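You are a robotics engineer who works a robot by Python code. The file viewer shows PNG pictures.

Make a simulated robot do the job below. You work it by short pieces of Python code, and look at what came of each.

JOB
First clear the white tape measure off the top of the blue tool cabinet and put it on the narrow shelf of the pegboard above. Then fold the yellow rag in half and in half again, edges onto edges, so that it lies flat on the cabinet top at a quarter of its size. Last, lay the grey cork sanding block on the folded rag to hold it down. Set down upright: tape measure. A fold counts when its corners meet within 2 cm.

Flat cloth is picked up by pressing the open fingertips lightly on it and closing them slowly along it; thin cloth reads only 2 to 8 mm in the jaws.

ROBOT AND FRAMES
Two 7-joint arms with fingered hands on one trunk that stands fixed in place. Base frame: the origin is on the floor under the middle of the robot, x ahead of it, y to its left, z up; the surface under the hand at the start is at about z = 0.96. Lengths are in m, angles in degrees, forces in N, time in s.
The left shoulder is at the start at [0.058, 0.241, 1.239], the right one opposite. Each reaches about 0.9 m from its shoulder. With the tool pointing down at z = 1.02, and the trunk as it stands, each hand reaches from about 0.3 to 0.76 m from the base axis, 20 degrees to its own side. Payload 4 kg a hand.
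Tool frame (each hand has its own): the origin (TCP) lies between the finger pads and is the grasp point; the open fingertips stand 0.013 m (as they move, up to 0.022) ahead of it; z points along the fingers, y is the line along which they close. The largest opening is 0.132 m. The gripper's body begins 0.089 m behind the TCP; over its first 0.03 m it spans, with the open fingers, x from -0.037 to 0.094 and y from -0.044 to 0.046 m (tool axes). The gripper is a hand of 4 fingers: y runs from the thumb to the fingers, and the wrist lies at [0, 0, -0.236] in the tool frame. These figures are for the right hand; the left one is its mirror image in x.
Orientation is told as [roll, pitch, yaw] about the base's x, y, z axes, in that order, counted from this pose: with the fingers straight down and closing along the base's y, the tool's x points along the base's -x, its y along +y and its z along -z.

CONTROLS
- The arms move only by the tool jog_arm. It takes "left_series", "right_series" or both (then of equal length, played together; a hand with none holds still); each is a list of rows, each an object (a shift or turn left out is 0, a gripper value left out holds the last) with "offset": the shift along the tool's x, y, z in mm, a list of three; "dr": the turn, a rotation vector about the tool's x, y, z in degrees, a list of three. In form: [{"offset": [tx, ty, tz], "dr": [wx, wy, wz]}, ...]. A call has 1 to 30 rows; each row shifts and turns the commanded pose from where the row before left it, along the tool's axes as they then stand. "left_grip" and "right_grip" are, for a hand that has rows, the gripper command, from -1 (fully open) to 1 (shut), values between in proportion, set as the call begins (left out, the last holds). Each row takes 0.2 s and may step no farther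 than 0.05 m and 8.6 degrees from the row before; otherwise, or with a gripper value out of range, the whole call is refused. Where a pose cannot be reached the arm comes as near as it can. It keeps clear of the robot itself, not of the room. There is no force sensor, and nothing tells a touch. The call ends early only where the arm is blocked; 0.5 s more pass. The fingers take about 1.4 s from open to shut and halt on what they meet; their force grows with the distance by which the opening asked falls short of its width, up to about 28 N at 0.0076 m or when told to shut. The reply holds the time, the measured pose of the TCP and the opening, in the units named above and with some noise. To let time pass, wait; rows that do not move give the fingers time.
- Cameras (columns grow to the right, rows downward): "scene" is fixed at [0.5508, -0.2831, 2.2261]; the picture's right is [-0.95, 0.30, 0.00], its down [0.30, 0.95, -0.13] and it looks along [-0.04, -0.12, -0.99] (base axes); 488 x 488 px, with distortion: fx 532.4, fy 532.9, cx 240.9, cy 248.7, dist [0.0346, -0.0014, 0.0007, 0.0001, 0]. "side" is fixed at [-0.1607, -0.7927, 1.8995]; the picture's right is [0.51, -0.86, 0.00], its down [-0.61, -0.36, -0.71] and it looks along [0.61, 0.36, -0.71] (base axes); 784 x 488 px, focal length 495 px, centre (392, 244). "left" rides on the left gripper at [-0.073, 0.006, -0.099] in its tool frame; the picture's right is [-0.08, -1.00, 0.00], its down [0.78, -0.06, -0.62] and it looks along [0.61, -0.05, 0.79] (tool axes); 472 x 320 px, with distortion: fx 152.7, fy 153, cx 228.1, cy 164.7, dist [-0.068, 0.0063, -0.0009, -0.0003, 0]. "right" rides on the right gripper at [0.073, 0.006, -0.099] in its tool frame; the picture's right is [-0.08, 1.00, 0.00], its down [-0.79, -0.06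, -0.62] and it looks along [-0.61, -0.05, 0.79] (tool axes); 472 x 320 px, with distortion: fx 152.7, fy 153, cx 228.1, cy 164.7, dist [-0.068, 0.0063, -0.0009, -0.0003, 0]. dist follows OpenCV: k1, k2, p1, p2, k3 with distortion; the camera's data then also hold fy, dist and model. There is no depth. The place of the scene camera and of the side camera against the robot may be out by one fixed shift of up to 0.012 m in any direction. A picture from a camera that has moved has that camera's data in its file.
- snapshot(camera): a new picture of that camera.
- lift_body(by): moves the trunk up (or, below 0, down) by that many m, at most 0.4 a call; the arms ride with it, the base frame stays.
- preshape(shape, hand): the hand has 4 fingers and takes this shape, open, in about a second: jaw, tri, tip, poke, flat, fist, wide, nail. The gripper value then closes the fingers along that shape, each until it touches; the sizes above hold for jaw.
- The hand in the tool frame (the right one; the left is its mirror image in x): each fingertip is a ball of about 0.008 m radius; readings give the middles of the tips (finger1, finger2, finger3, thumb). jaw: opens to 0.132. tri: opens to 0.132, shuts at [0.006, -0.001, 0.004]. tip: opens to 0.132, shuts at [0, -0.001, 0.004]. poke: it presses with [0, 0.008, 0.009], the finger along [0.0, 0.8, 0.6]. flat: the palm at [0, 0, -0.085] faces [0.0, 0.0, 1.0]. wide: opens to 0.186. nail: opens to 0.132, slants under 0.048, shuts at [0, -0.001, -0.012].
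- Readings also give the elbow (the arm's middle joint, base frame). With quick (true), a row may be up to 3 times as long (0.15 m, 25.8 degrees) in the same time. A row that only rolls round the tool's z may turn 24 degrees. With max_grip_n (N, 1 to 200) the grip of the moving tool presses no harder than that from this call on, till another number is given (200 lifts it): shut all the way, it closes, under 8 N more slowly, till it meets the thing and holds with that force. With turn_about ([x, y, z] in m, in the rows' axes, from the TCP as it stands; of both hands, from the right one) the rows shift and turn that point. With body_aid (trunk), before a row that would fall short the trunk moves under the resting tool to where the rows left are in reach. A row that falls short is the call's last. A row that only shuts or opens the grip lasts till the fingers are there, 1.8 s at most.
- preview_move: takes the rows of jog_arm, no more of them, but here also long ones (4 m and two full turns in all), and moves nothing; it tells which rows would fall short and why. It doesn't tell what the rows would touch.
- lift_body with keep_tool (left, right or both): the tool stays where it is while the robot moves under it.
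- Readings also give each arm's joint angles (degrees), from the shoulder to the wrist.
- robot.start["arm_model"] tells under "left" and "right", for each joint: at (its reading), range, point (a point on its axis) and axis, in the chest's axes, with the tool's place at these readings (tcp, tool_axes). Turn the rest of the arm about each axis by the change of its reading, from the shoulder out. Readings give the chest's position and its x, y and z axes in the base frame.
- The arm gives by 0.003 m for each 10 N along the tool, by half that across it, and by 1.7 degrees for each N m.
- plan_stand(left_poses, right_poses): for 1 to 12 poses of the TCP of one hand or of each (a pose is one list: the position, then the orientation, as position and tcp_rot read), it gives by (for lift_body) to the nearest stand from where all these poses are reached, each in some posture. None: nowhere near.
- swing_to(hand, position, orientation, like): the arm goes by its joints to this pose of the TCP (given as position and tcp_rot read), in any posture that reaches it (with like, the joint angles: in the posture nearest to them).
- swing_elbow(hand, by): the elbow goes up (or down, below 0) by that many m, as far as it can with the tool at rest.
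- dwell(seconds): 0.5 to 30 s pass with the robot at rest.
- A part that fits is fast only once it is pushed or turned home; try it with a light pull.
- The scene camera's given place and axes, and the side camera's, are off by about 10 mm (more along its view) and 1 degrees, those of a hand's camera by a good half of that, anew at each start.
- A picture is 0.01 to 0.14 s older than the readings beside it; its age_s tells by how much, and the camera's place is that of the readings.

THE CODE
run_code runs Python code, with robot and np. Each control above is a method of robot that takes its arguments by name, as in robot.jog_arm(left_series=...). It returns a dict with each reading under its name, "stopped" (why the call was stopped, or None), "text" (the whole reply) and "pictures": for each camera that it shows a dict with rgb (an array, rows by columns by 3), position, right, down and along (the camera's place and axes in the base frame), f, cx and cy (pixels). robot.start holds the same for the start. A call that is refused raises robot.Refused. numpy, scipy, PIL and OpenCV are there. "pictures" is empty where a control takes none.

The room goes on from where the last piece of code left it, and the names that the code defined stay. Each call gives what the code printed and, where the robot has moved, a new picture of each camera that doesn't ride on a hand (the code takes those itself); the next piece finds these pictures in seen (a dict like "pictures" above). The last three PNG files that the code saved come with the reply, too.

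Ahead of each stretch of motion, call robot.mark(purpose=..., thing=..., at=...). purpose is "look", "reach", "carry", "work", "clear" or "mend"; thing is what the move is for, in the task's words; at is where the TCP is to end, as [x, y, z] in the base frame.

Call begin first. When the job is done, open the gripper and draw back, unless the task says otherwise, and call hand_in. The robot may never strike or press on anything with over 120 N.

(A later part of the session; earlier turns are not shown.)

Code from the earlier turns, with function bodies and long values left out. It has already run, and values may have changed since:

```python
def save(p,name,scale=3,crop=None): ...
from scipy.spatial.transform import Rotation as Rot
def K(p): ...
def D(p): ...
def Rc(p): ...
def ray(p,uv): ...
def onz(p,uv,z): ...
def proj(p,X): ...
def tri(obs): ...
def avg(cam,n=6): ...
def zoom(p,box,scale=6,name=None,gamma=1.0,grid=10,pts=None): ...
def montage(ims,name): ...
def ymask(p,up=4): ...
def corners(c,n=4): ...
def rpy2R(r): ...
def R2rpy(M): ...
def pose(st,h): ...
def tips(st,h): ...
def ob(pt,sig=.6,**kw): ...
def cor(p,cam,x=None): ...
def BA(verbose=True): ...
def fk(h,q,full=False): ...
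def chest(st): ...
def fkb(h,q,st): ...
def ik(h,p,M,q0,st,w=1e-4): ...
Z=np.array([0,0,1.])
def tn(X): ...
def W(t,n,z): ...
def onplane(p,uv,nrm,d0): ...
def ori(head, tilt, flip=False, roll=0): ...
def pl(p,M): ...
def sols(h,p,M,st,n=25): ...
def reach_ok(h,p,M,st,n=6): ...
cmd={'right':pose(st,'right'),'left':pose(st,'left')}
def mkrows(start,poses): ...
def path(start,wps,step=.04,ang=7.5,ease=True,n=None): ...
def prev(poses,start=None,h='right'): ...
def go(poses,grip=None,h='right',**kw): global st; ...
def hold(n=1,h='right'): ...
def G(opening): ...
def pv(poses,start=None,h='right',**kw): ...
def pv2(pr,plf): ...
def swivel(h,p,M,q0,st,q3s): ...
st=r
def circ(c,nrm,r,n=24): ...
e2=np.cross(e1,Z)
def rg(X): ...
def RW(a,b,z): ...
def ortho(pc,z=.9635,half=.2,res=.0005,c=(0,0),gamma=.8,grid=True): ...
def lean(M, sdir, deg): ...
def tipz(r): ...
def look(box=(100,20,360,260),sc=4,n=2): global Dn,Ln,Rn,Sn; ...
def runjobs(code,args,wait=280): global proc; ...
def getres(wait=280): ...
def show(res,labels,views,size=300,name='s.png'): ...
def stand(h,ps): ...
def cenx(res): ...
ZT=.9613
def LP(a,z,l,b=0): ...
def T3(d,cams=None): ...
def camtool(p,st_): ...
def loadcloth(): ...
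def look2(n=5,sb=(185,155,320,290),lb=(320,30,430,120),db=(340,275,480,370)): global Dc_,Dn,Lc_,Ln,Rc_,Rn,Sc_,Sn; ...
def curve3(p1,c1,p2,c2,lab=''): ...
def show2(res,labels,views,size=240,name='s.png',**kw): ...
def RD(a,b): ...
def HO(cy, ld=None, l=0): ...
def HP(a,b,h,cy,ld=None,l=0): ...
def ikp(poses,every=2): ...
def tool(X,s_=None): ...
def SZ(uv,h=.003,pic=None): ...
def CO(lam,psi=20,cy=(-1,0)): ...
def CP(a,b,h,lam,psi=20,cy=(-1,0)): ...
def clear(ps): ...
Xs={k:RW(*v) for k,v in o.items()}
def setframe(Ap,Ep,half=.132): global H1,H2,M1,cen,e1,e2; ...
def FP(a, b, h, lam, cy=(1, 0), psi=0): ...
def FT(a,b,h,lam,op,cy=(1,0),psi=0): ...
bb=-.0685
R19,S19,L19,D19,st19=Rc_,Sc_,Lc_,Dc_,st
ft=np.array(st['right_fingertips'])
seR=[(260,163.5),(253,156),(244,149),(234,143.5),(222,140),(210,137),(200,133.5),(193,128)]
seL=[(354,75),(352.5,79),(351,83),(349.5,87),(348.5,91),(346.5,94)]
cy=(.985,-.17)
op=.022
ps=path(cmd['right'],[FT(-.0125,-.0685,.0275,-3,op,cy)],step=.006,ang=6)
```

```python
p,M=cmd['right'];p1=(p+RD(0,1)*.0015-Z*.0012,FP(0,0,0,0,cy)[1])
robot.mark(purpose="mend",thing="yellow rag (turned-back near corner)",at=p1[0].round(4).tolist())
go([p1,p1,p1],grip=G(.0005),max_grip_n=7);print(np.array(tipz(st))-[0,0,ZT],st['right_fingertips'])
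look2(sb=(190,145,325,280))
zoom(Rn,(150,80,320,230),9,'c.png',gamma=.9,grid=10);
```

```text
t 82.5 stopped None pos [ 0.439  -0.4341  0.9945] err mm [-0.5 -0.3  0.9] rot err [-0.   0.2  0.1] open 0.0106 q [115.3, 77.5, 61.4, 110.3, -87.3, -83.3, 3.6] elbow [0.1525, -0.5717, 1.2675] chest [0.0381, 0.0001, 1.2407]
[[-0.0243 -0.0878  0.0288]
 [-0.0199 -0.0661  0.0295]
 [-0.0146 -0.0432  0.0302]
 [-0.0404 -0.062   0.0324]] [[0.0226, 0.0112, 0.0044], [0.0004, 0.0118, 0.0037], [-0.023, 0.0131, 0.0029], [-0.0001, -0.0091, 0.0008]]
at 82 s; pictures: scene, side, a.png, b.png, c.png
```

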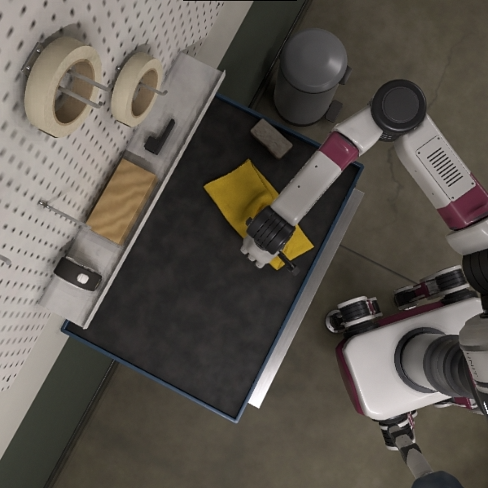

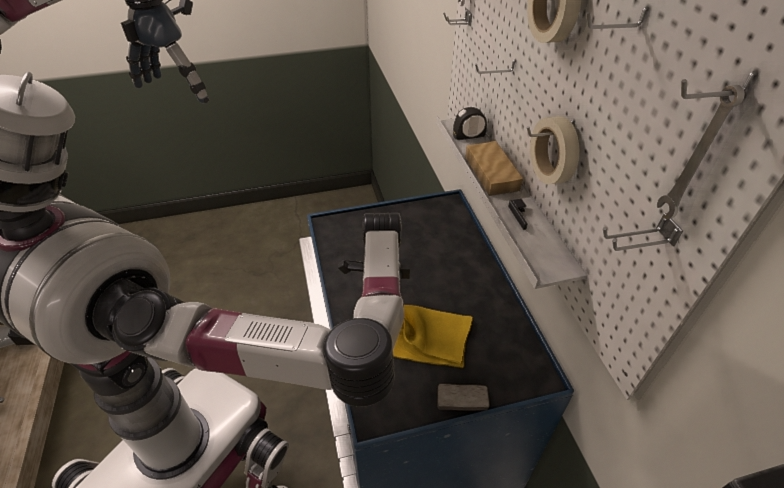

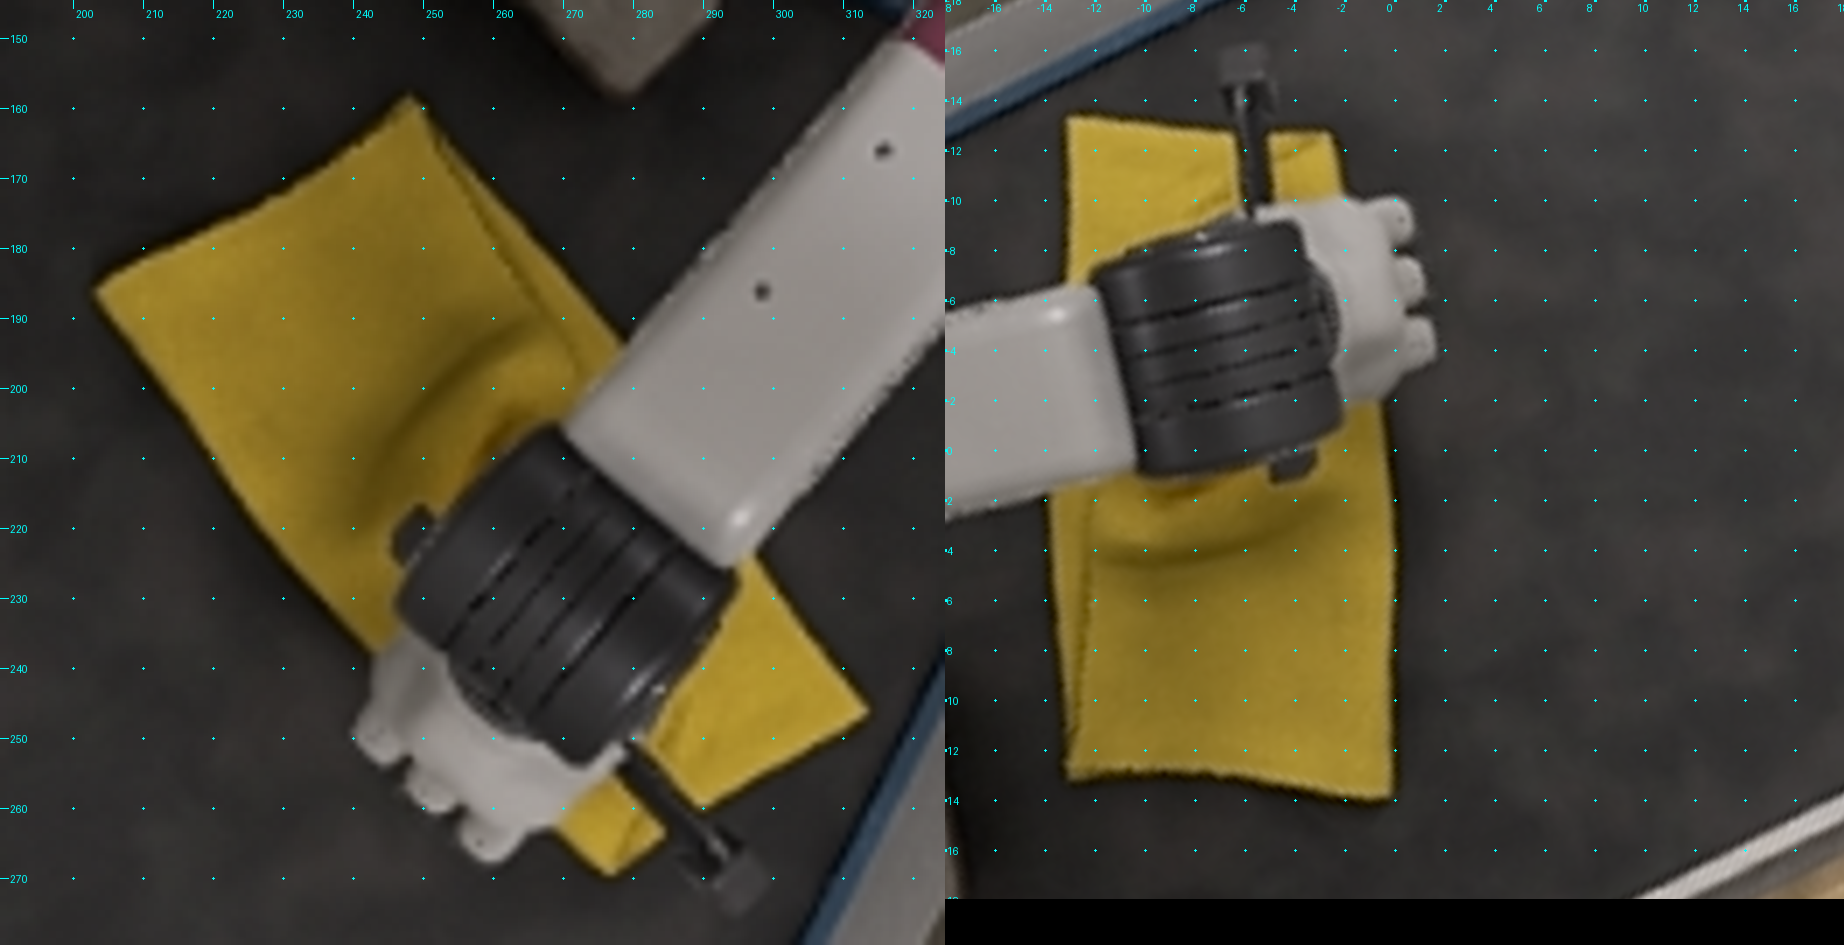

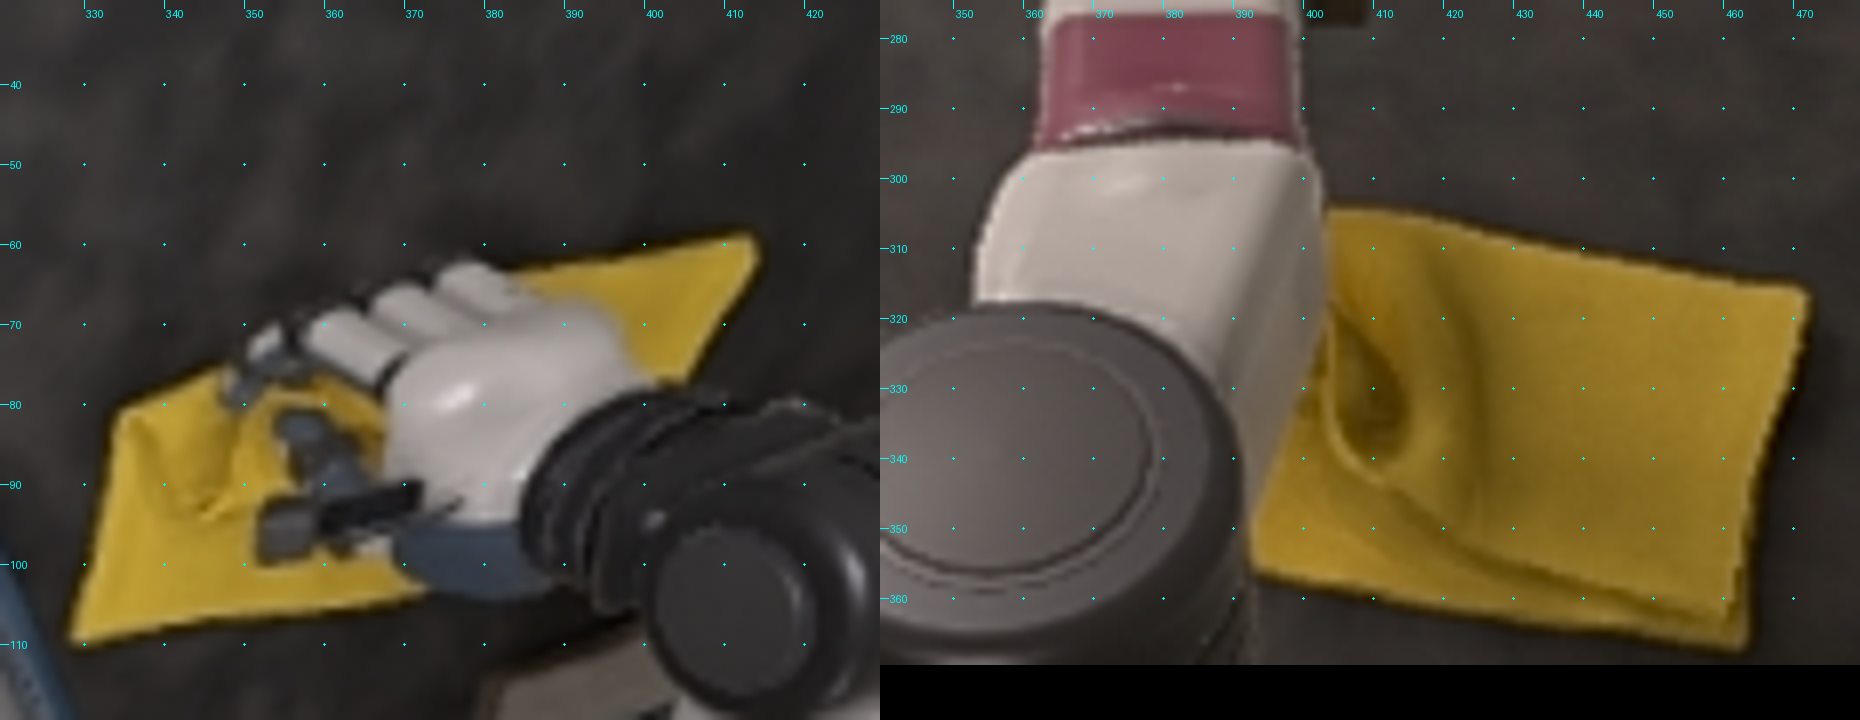

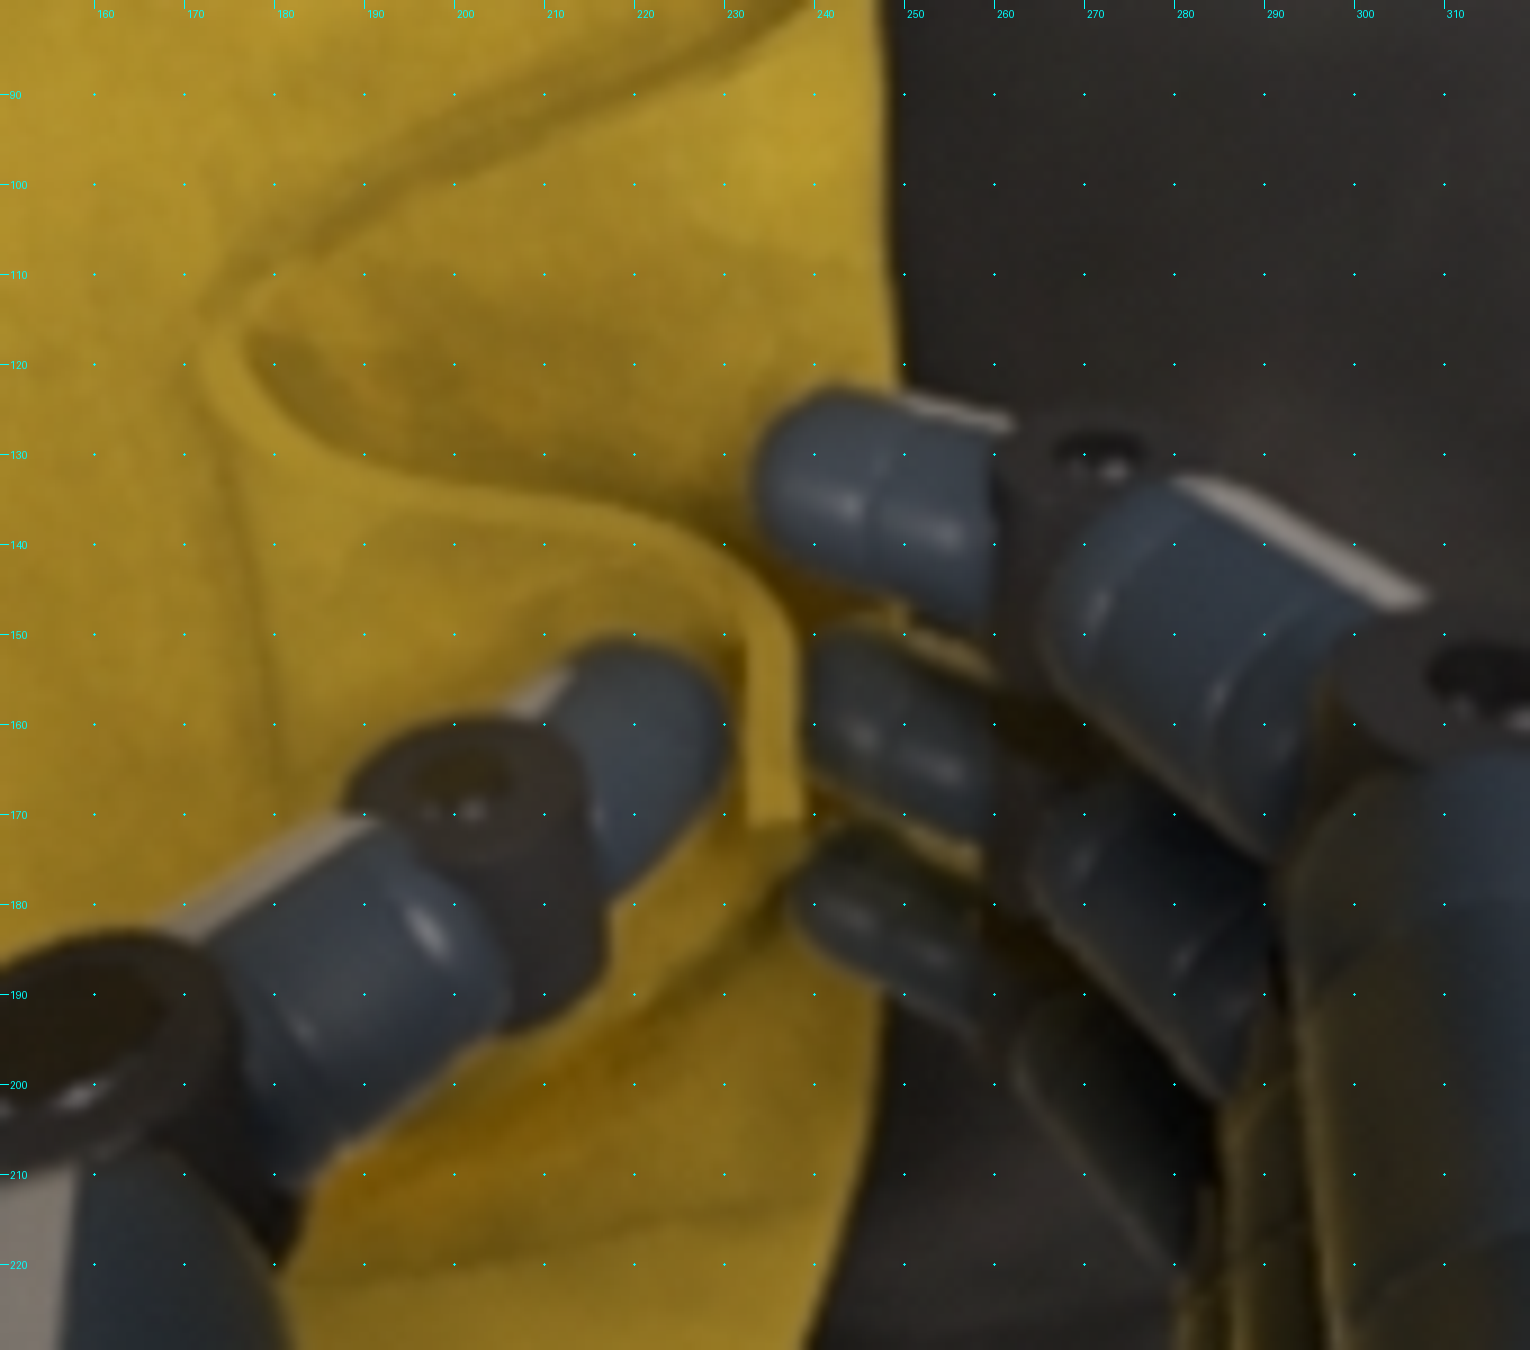

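```python
r=robot.snapshot(camera='right');print(r['text'][:900])
print({k:v for k,v in r.items() if k.startswith('right') or k=='t'})
zoom(r['pictures']['right'],(150,80,320,230),7,'c.png',gamma=.9,grid=10);
```

```text
taken
{}
at 82 s; pictures: c.png
```

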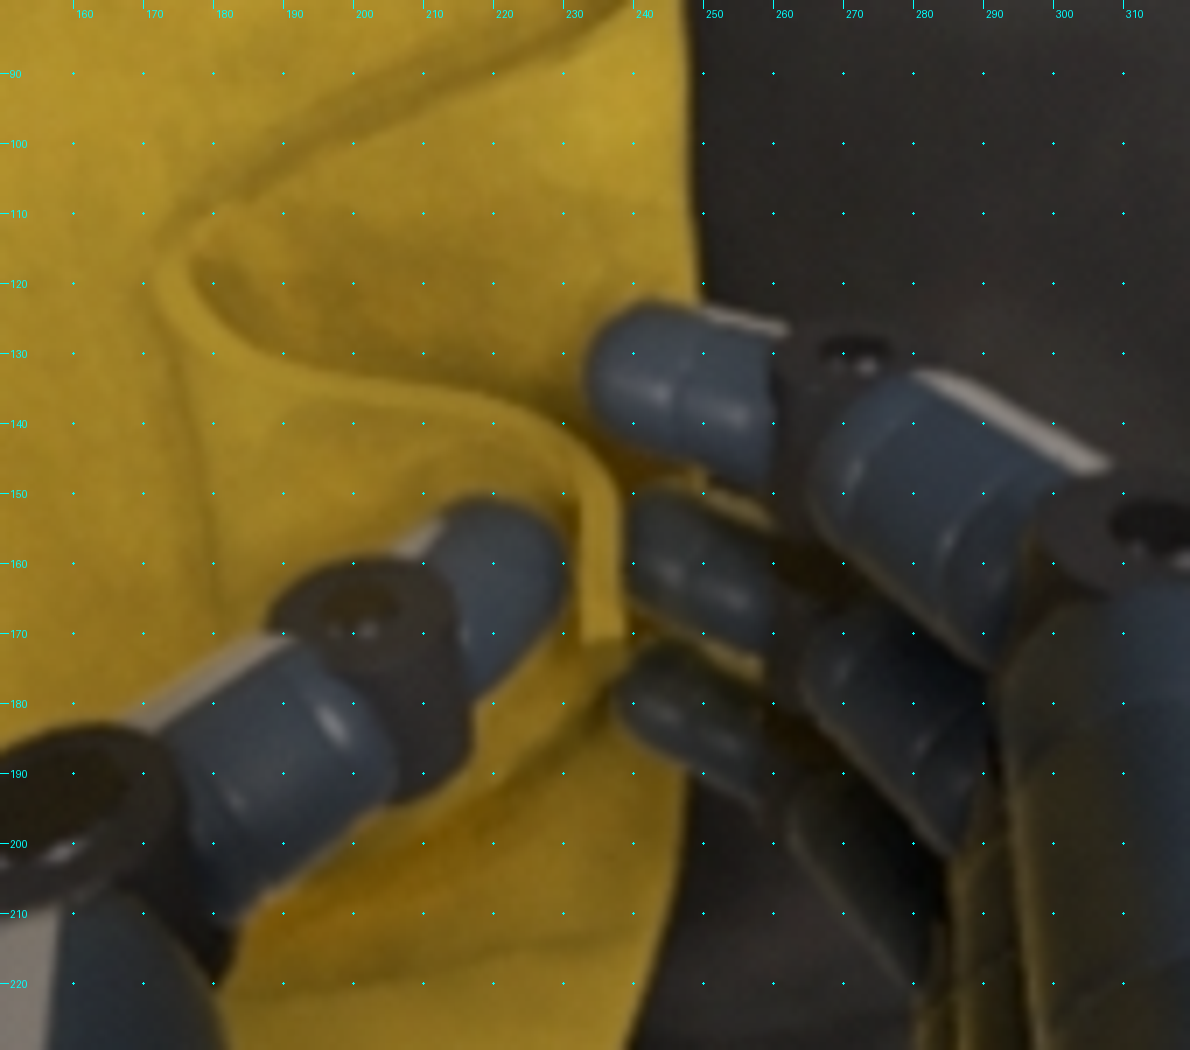

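```python
go([cmd['right']]*3,grip=G(.0005),max_grip_n=10);print(np.array(tipz(st))-[0,0,ZT],st['right_fingertips'])
avg('right',1);Rn=avg('right',2)
zoom(Rn,(150,80,320,230),7,'c.png',gamma=.9,grid=10);
```

```text
t 83.6 stopped None pos [ 0.439  -0.4341  0.9944] err mm [-0.5 -0.3  0.8] rot err [-0.   0.2  0.2] open 0.0045 q [115.3, 77.5, 61.4, 110.3, -87.3, -83.3, 3.6] elbow [0.1525, -0.5717, 1.2675] chest [0.0381, 0.0001, 1.2407]
[[-0.0294 -0.0874  0.0302]
 [-0.0182 -0.0662  0.0288]
 [-0.0194 -0.042   0.028 ]
 [-0.0376 -0.0632  0.0314]] [[0.023, 0.0062, 0.0029], [0.0002, 0.0135, 0.0043], [-0.0234, 0.0082, 0.005], [0.0006, -0.0061, 0.0017]]
at 85 s; pictures: scene, side, c.png
```

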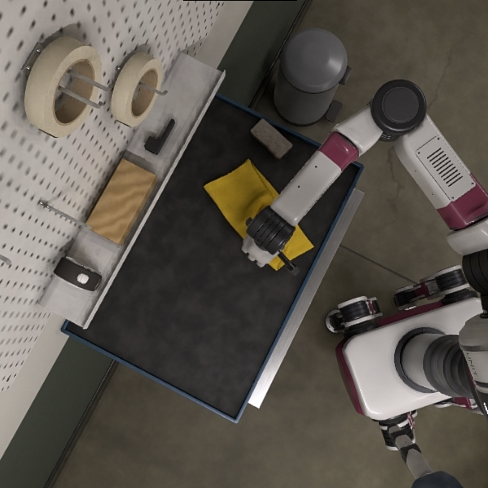

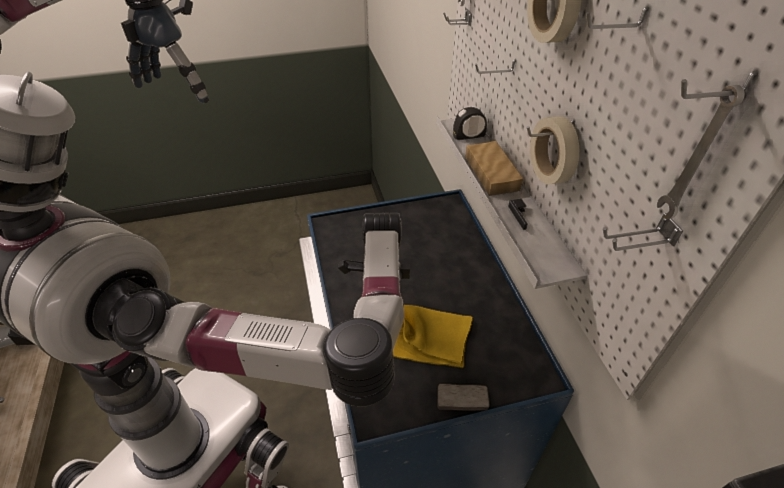

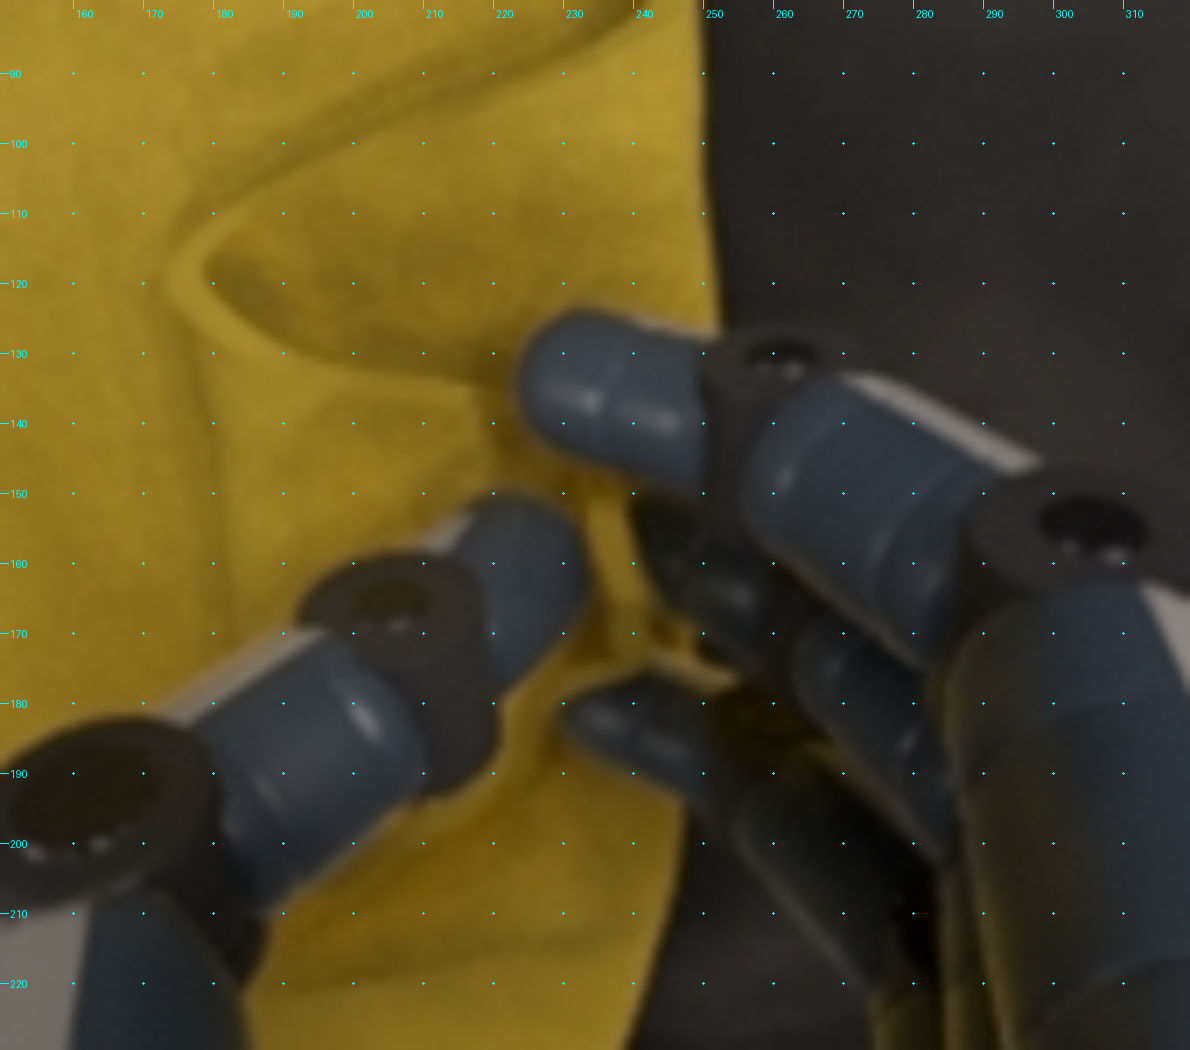

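```python
R20=cor(Rn,'right')
p_,M_=pose(st,'right')
X=onplane(R20,(240,174),p_+M_@np.array([0,.0075,0]),M_[:,1]) if False else None
d_=ray(R20,(240,174));print(type(d_),d_)
w=[FP(-.018,-.066,.062,0,(.99,-.1)),FP(-.013,-.068,.092,3,(1,.05)),FP(-.028,-.078,.106,10,(.98,.2),2)]
ps=path(cmd['right'],w,step=.016)
print(len(ps),pv(ps));print([round(float(np.linalg.norm(p-Xs['C'])),3) for p,M in ps])
robot.mark(purpose="mend",thing="yellow rag (lift the near corner over)",at=ps[-1][0].round(4).tolist())
go(ps);look2(sb=(190,145,325,280))
```

```text
<class 'numpy.ndarray'> [ 0.33882655 -0.57291203 -0.74630314]
8 every row is in reach
[0.217, 0.221, 0.226, 0.232, 0.237, 0.242, 0.244, 0.245]
t 91.0 stopped None pos [ 0.4372 -0.4187  1.0683] err mm [-0.7  0.7  1. ] rot err [-0.3 -0.   0. ] open 0.0011 q [122.8, 83.9, 67.8, 117.6, -86.1, -86.5, 26.8] elbow [0.1205, -0.5817, 1.2644] chest [0.0373, 0.0001, 1.2393]
at 99 s; pictures: scene, side, a.png, b.png, c.png
```

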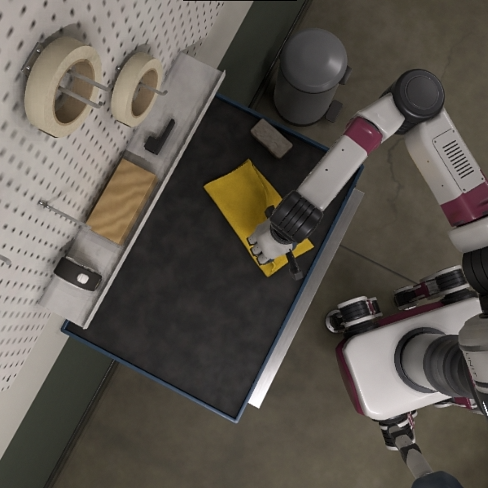

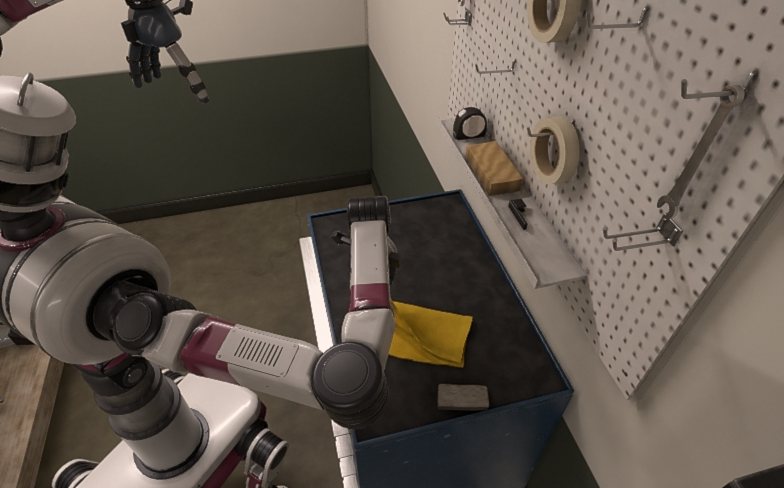

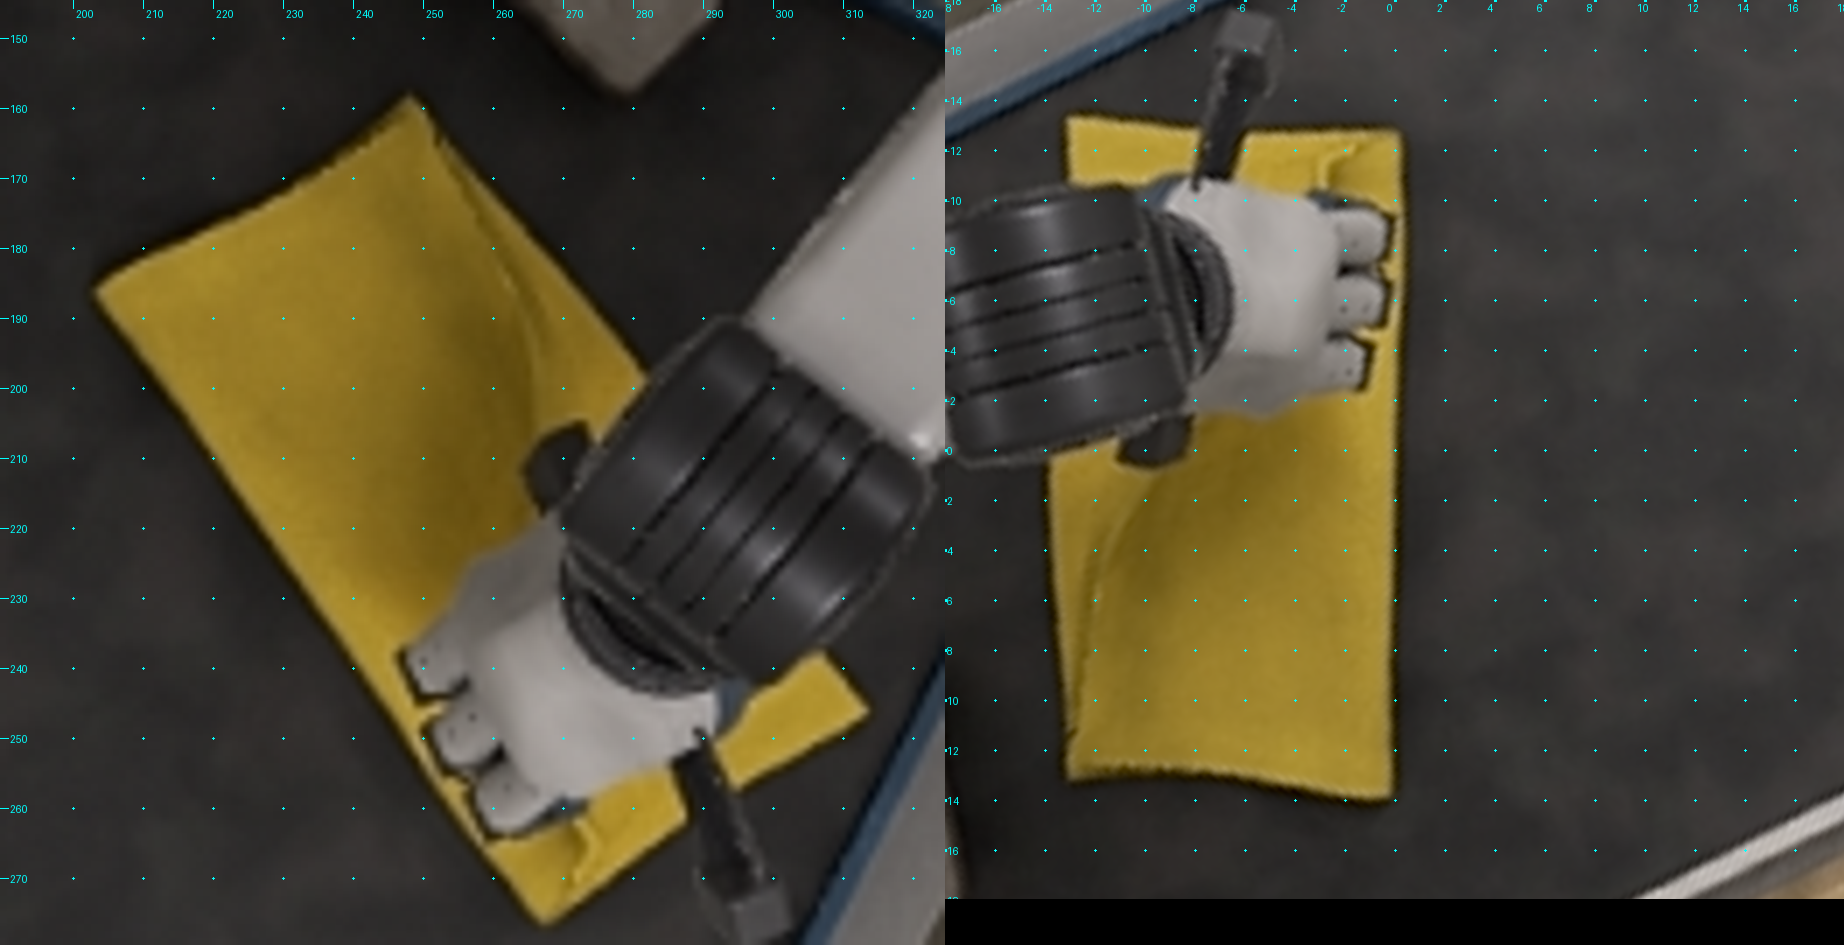

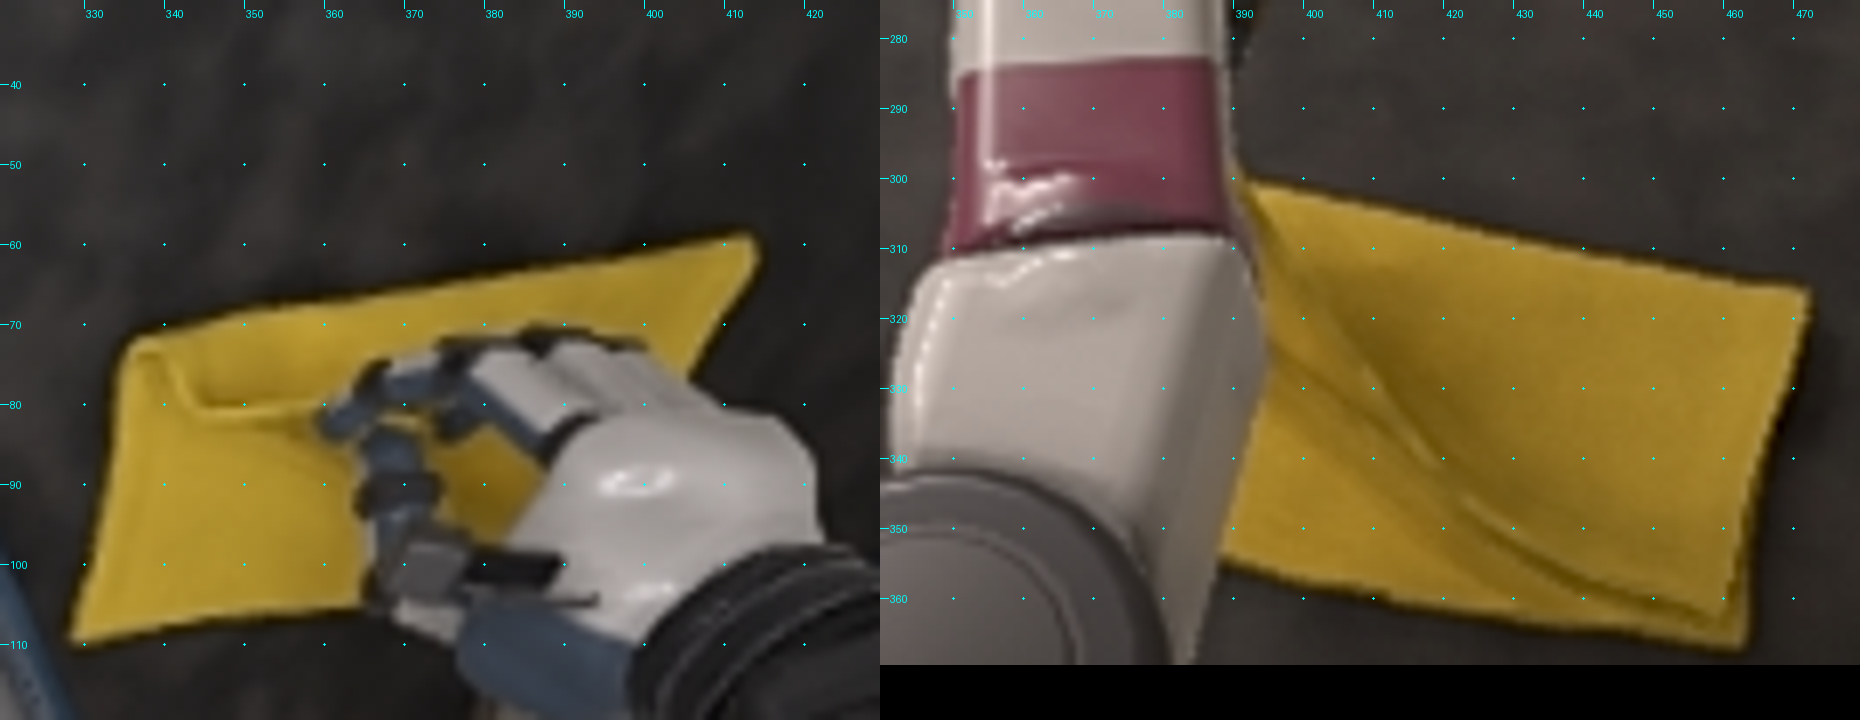

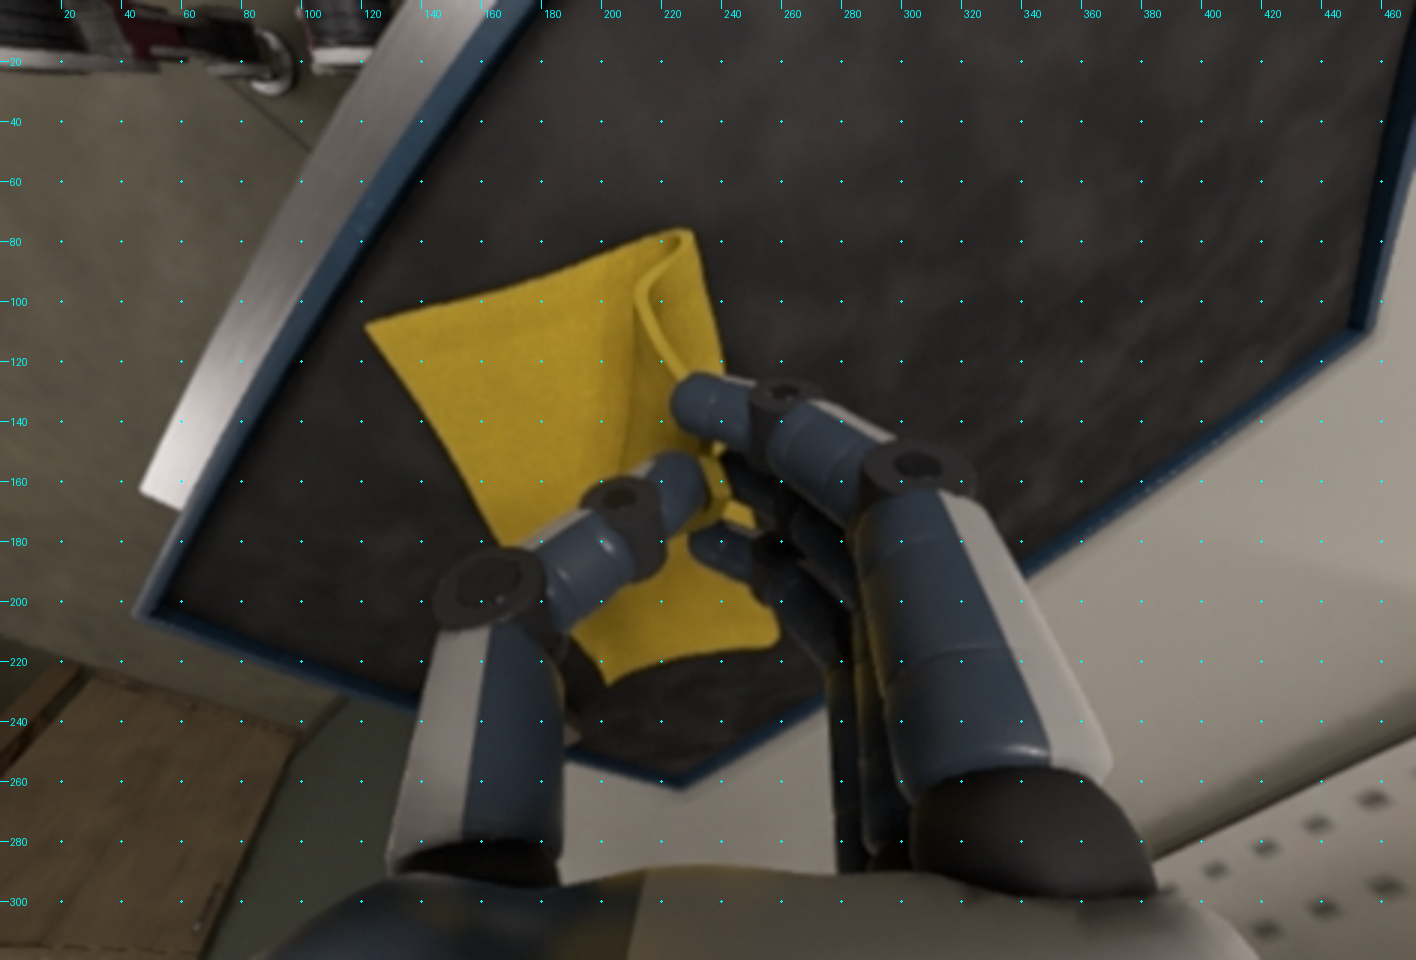

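```python
def FR(a,b,h,lam,psi,roll):
    p,M=FP(a,b,h,lam,(1,0),psi);M2=Rot.from_rotvec(M[:,2]*np.radians(roll)).as_matrix()@M
    assert (M2[:,1]-M[:,1])@e2*roll>=-1e-9
    return (p,M2)
w=[FR(-.070,-.099,.094,22,5,14),FR(-.103,-.115,.062,34,8,16),FR(-.1235,-.1245,.0235,41,10,16)]
ps=path(cmd['right'],w,step=.016)
txt=pv(ps);print(len(ps),txt);print([round(float(np.linalg.norm(p-Xs['C'])),3) for p,M in ps]);ikp(ps,3)
p,M=ps[-1]
for nm,X in dict(f1=(.023,.005,.003),f3=(-.023,.005,.004),th=(0,-.006,.002),thdip=(0,-.017,-.018),thpip=(0,-.044,-.045),palm=(-.04,-.044,-.1),cam=(.085,-.01,-.1)).items(): print(nm,(rg(p+M@np.array(X))-[0,0,ZT]).round(4),tn(p+M@np.array(X)).round(3))
if 'every row is in reach' in txt:
    robot.mark(purpose="mend",thing="yellow rag (near corner onto its partner)",at=ps[-1][0].round(4).tolist())
    go(ps);look2(sb=(190,145,325,280))
```

```text
11 every row is in reach
[0.245, 0.245, 0.246, 0.246, 0.247, 0.247, 0.247, 0.248, 0.25, 0.251, 0.251]
0 [123.  86.  68. 119. -86. -86.  27.] 0.0 wrist d 0.386 n [-0.036  0.581  1.298]
3 [124. 102.  69. 130. -88. -79.  24.] 0.0 wrist d 0.337 n [-0.104  0.546  1.272]
6 [123. 119.  66. 137. -90. -69.  15.] 0.0 wrist d 0.302 n [-0.166  0.51   1.22 ]
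9 [121. 130.  60. 138. -91. -61.   3.] 0.0 wrist d 0.297 n [-0.201  0.49   1.168]
10 [121. 131.  59. 137. -91. -60.   1.] 0.0001 wrist d 0.298 n [-0.205  0.488  1.16 ]
f1 [-0.1155 -0.1454  0.0313] [-0.034  0.506  0.993]
f3 [-0.1194 -0.1021  0.0164] [-0.057  0.543  0.978]
th [-0.1267 -0.1265  0.0184] [-0.053  0.518  0.98 ]
thdip [-0.148  -0.126   0.0268] [-0.072  0.509  0.988]
thpip [-0.1859 -0.1286  0.0308] [-0.104  0.489  0.992]
palm [-0.2254 -0.0812  0.0594] [-0.161  0.514  1.021]
cam [-0.1873 -0.1903  0.118 ] [-0.078  0.434  1.079]
t 105.0 stopped None pos [ 0.3338 -0.404   0.9848] err mm [1.1 0.6 0. ] rot err [-0.2 -0.1 -0.2] open 0.0011 q [119.5, 130.7, 59.5, 137.7, -91.2, -58.6, 1.2] elbow [-0.1156, -0.5171, 1.1285] chest [0.038, 0.001, 1.2381]
at 105 s; pictures: scene, side, a.png, b.png, c.png
```

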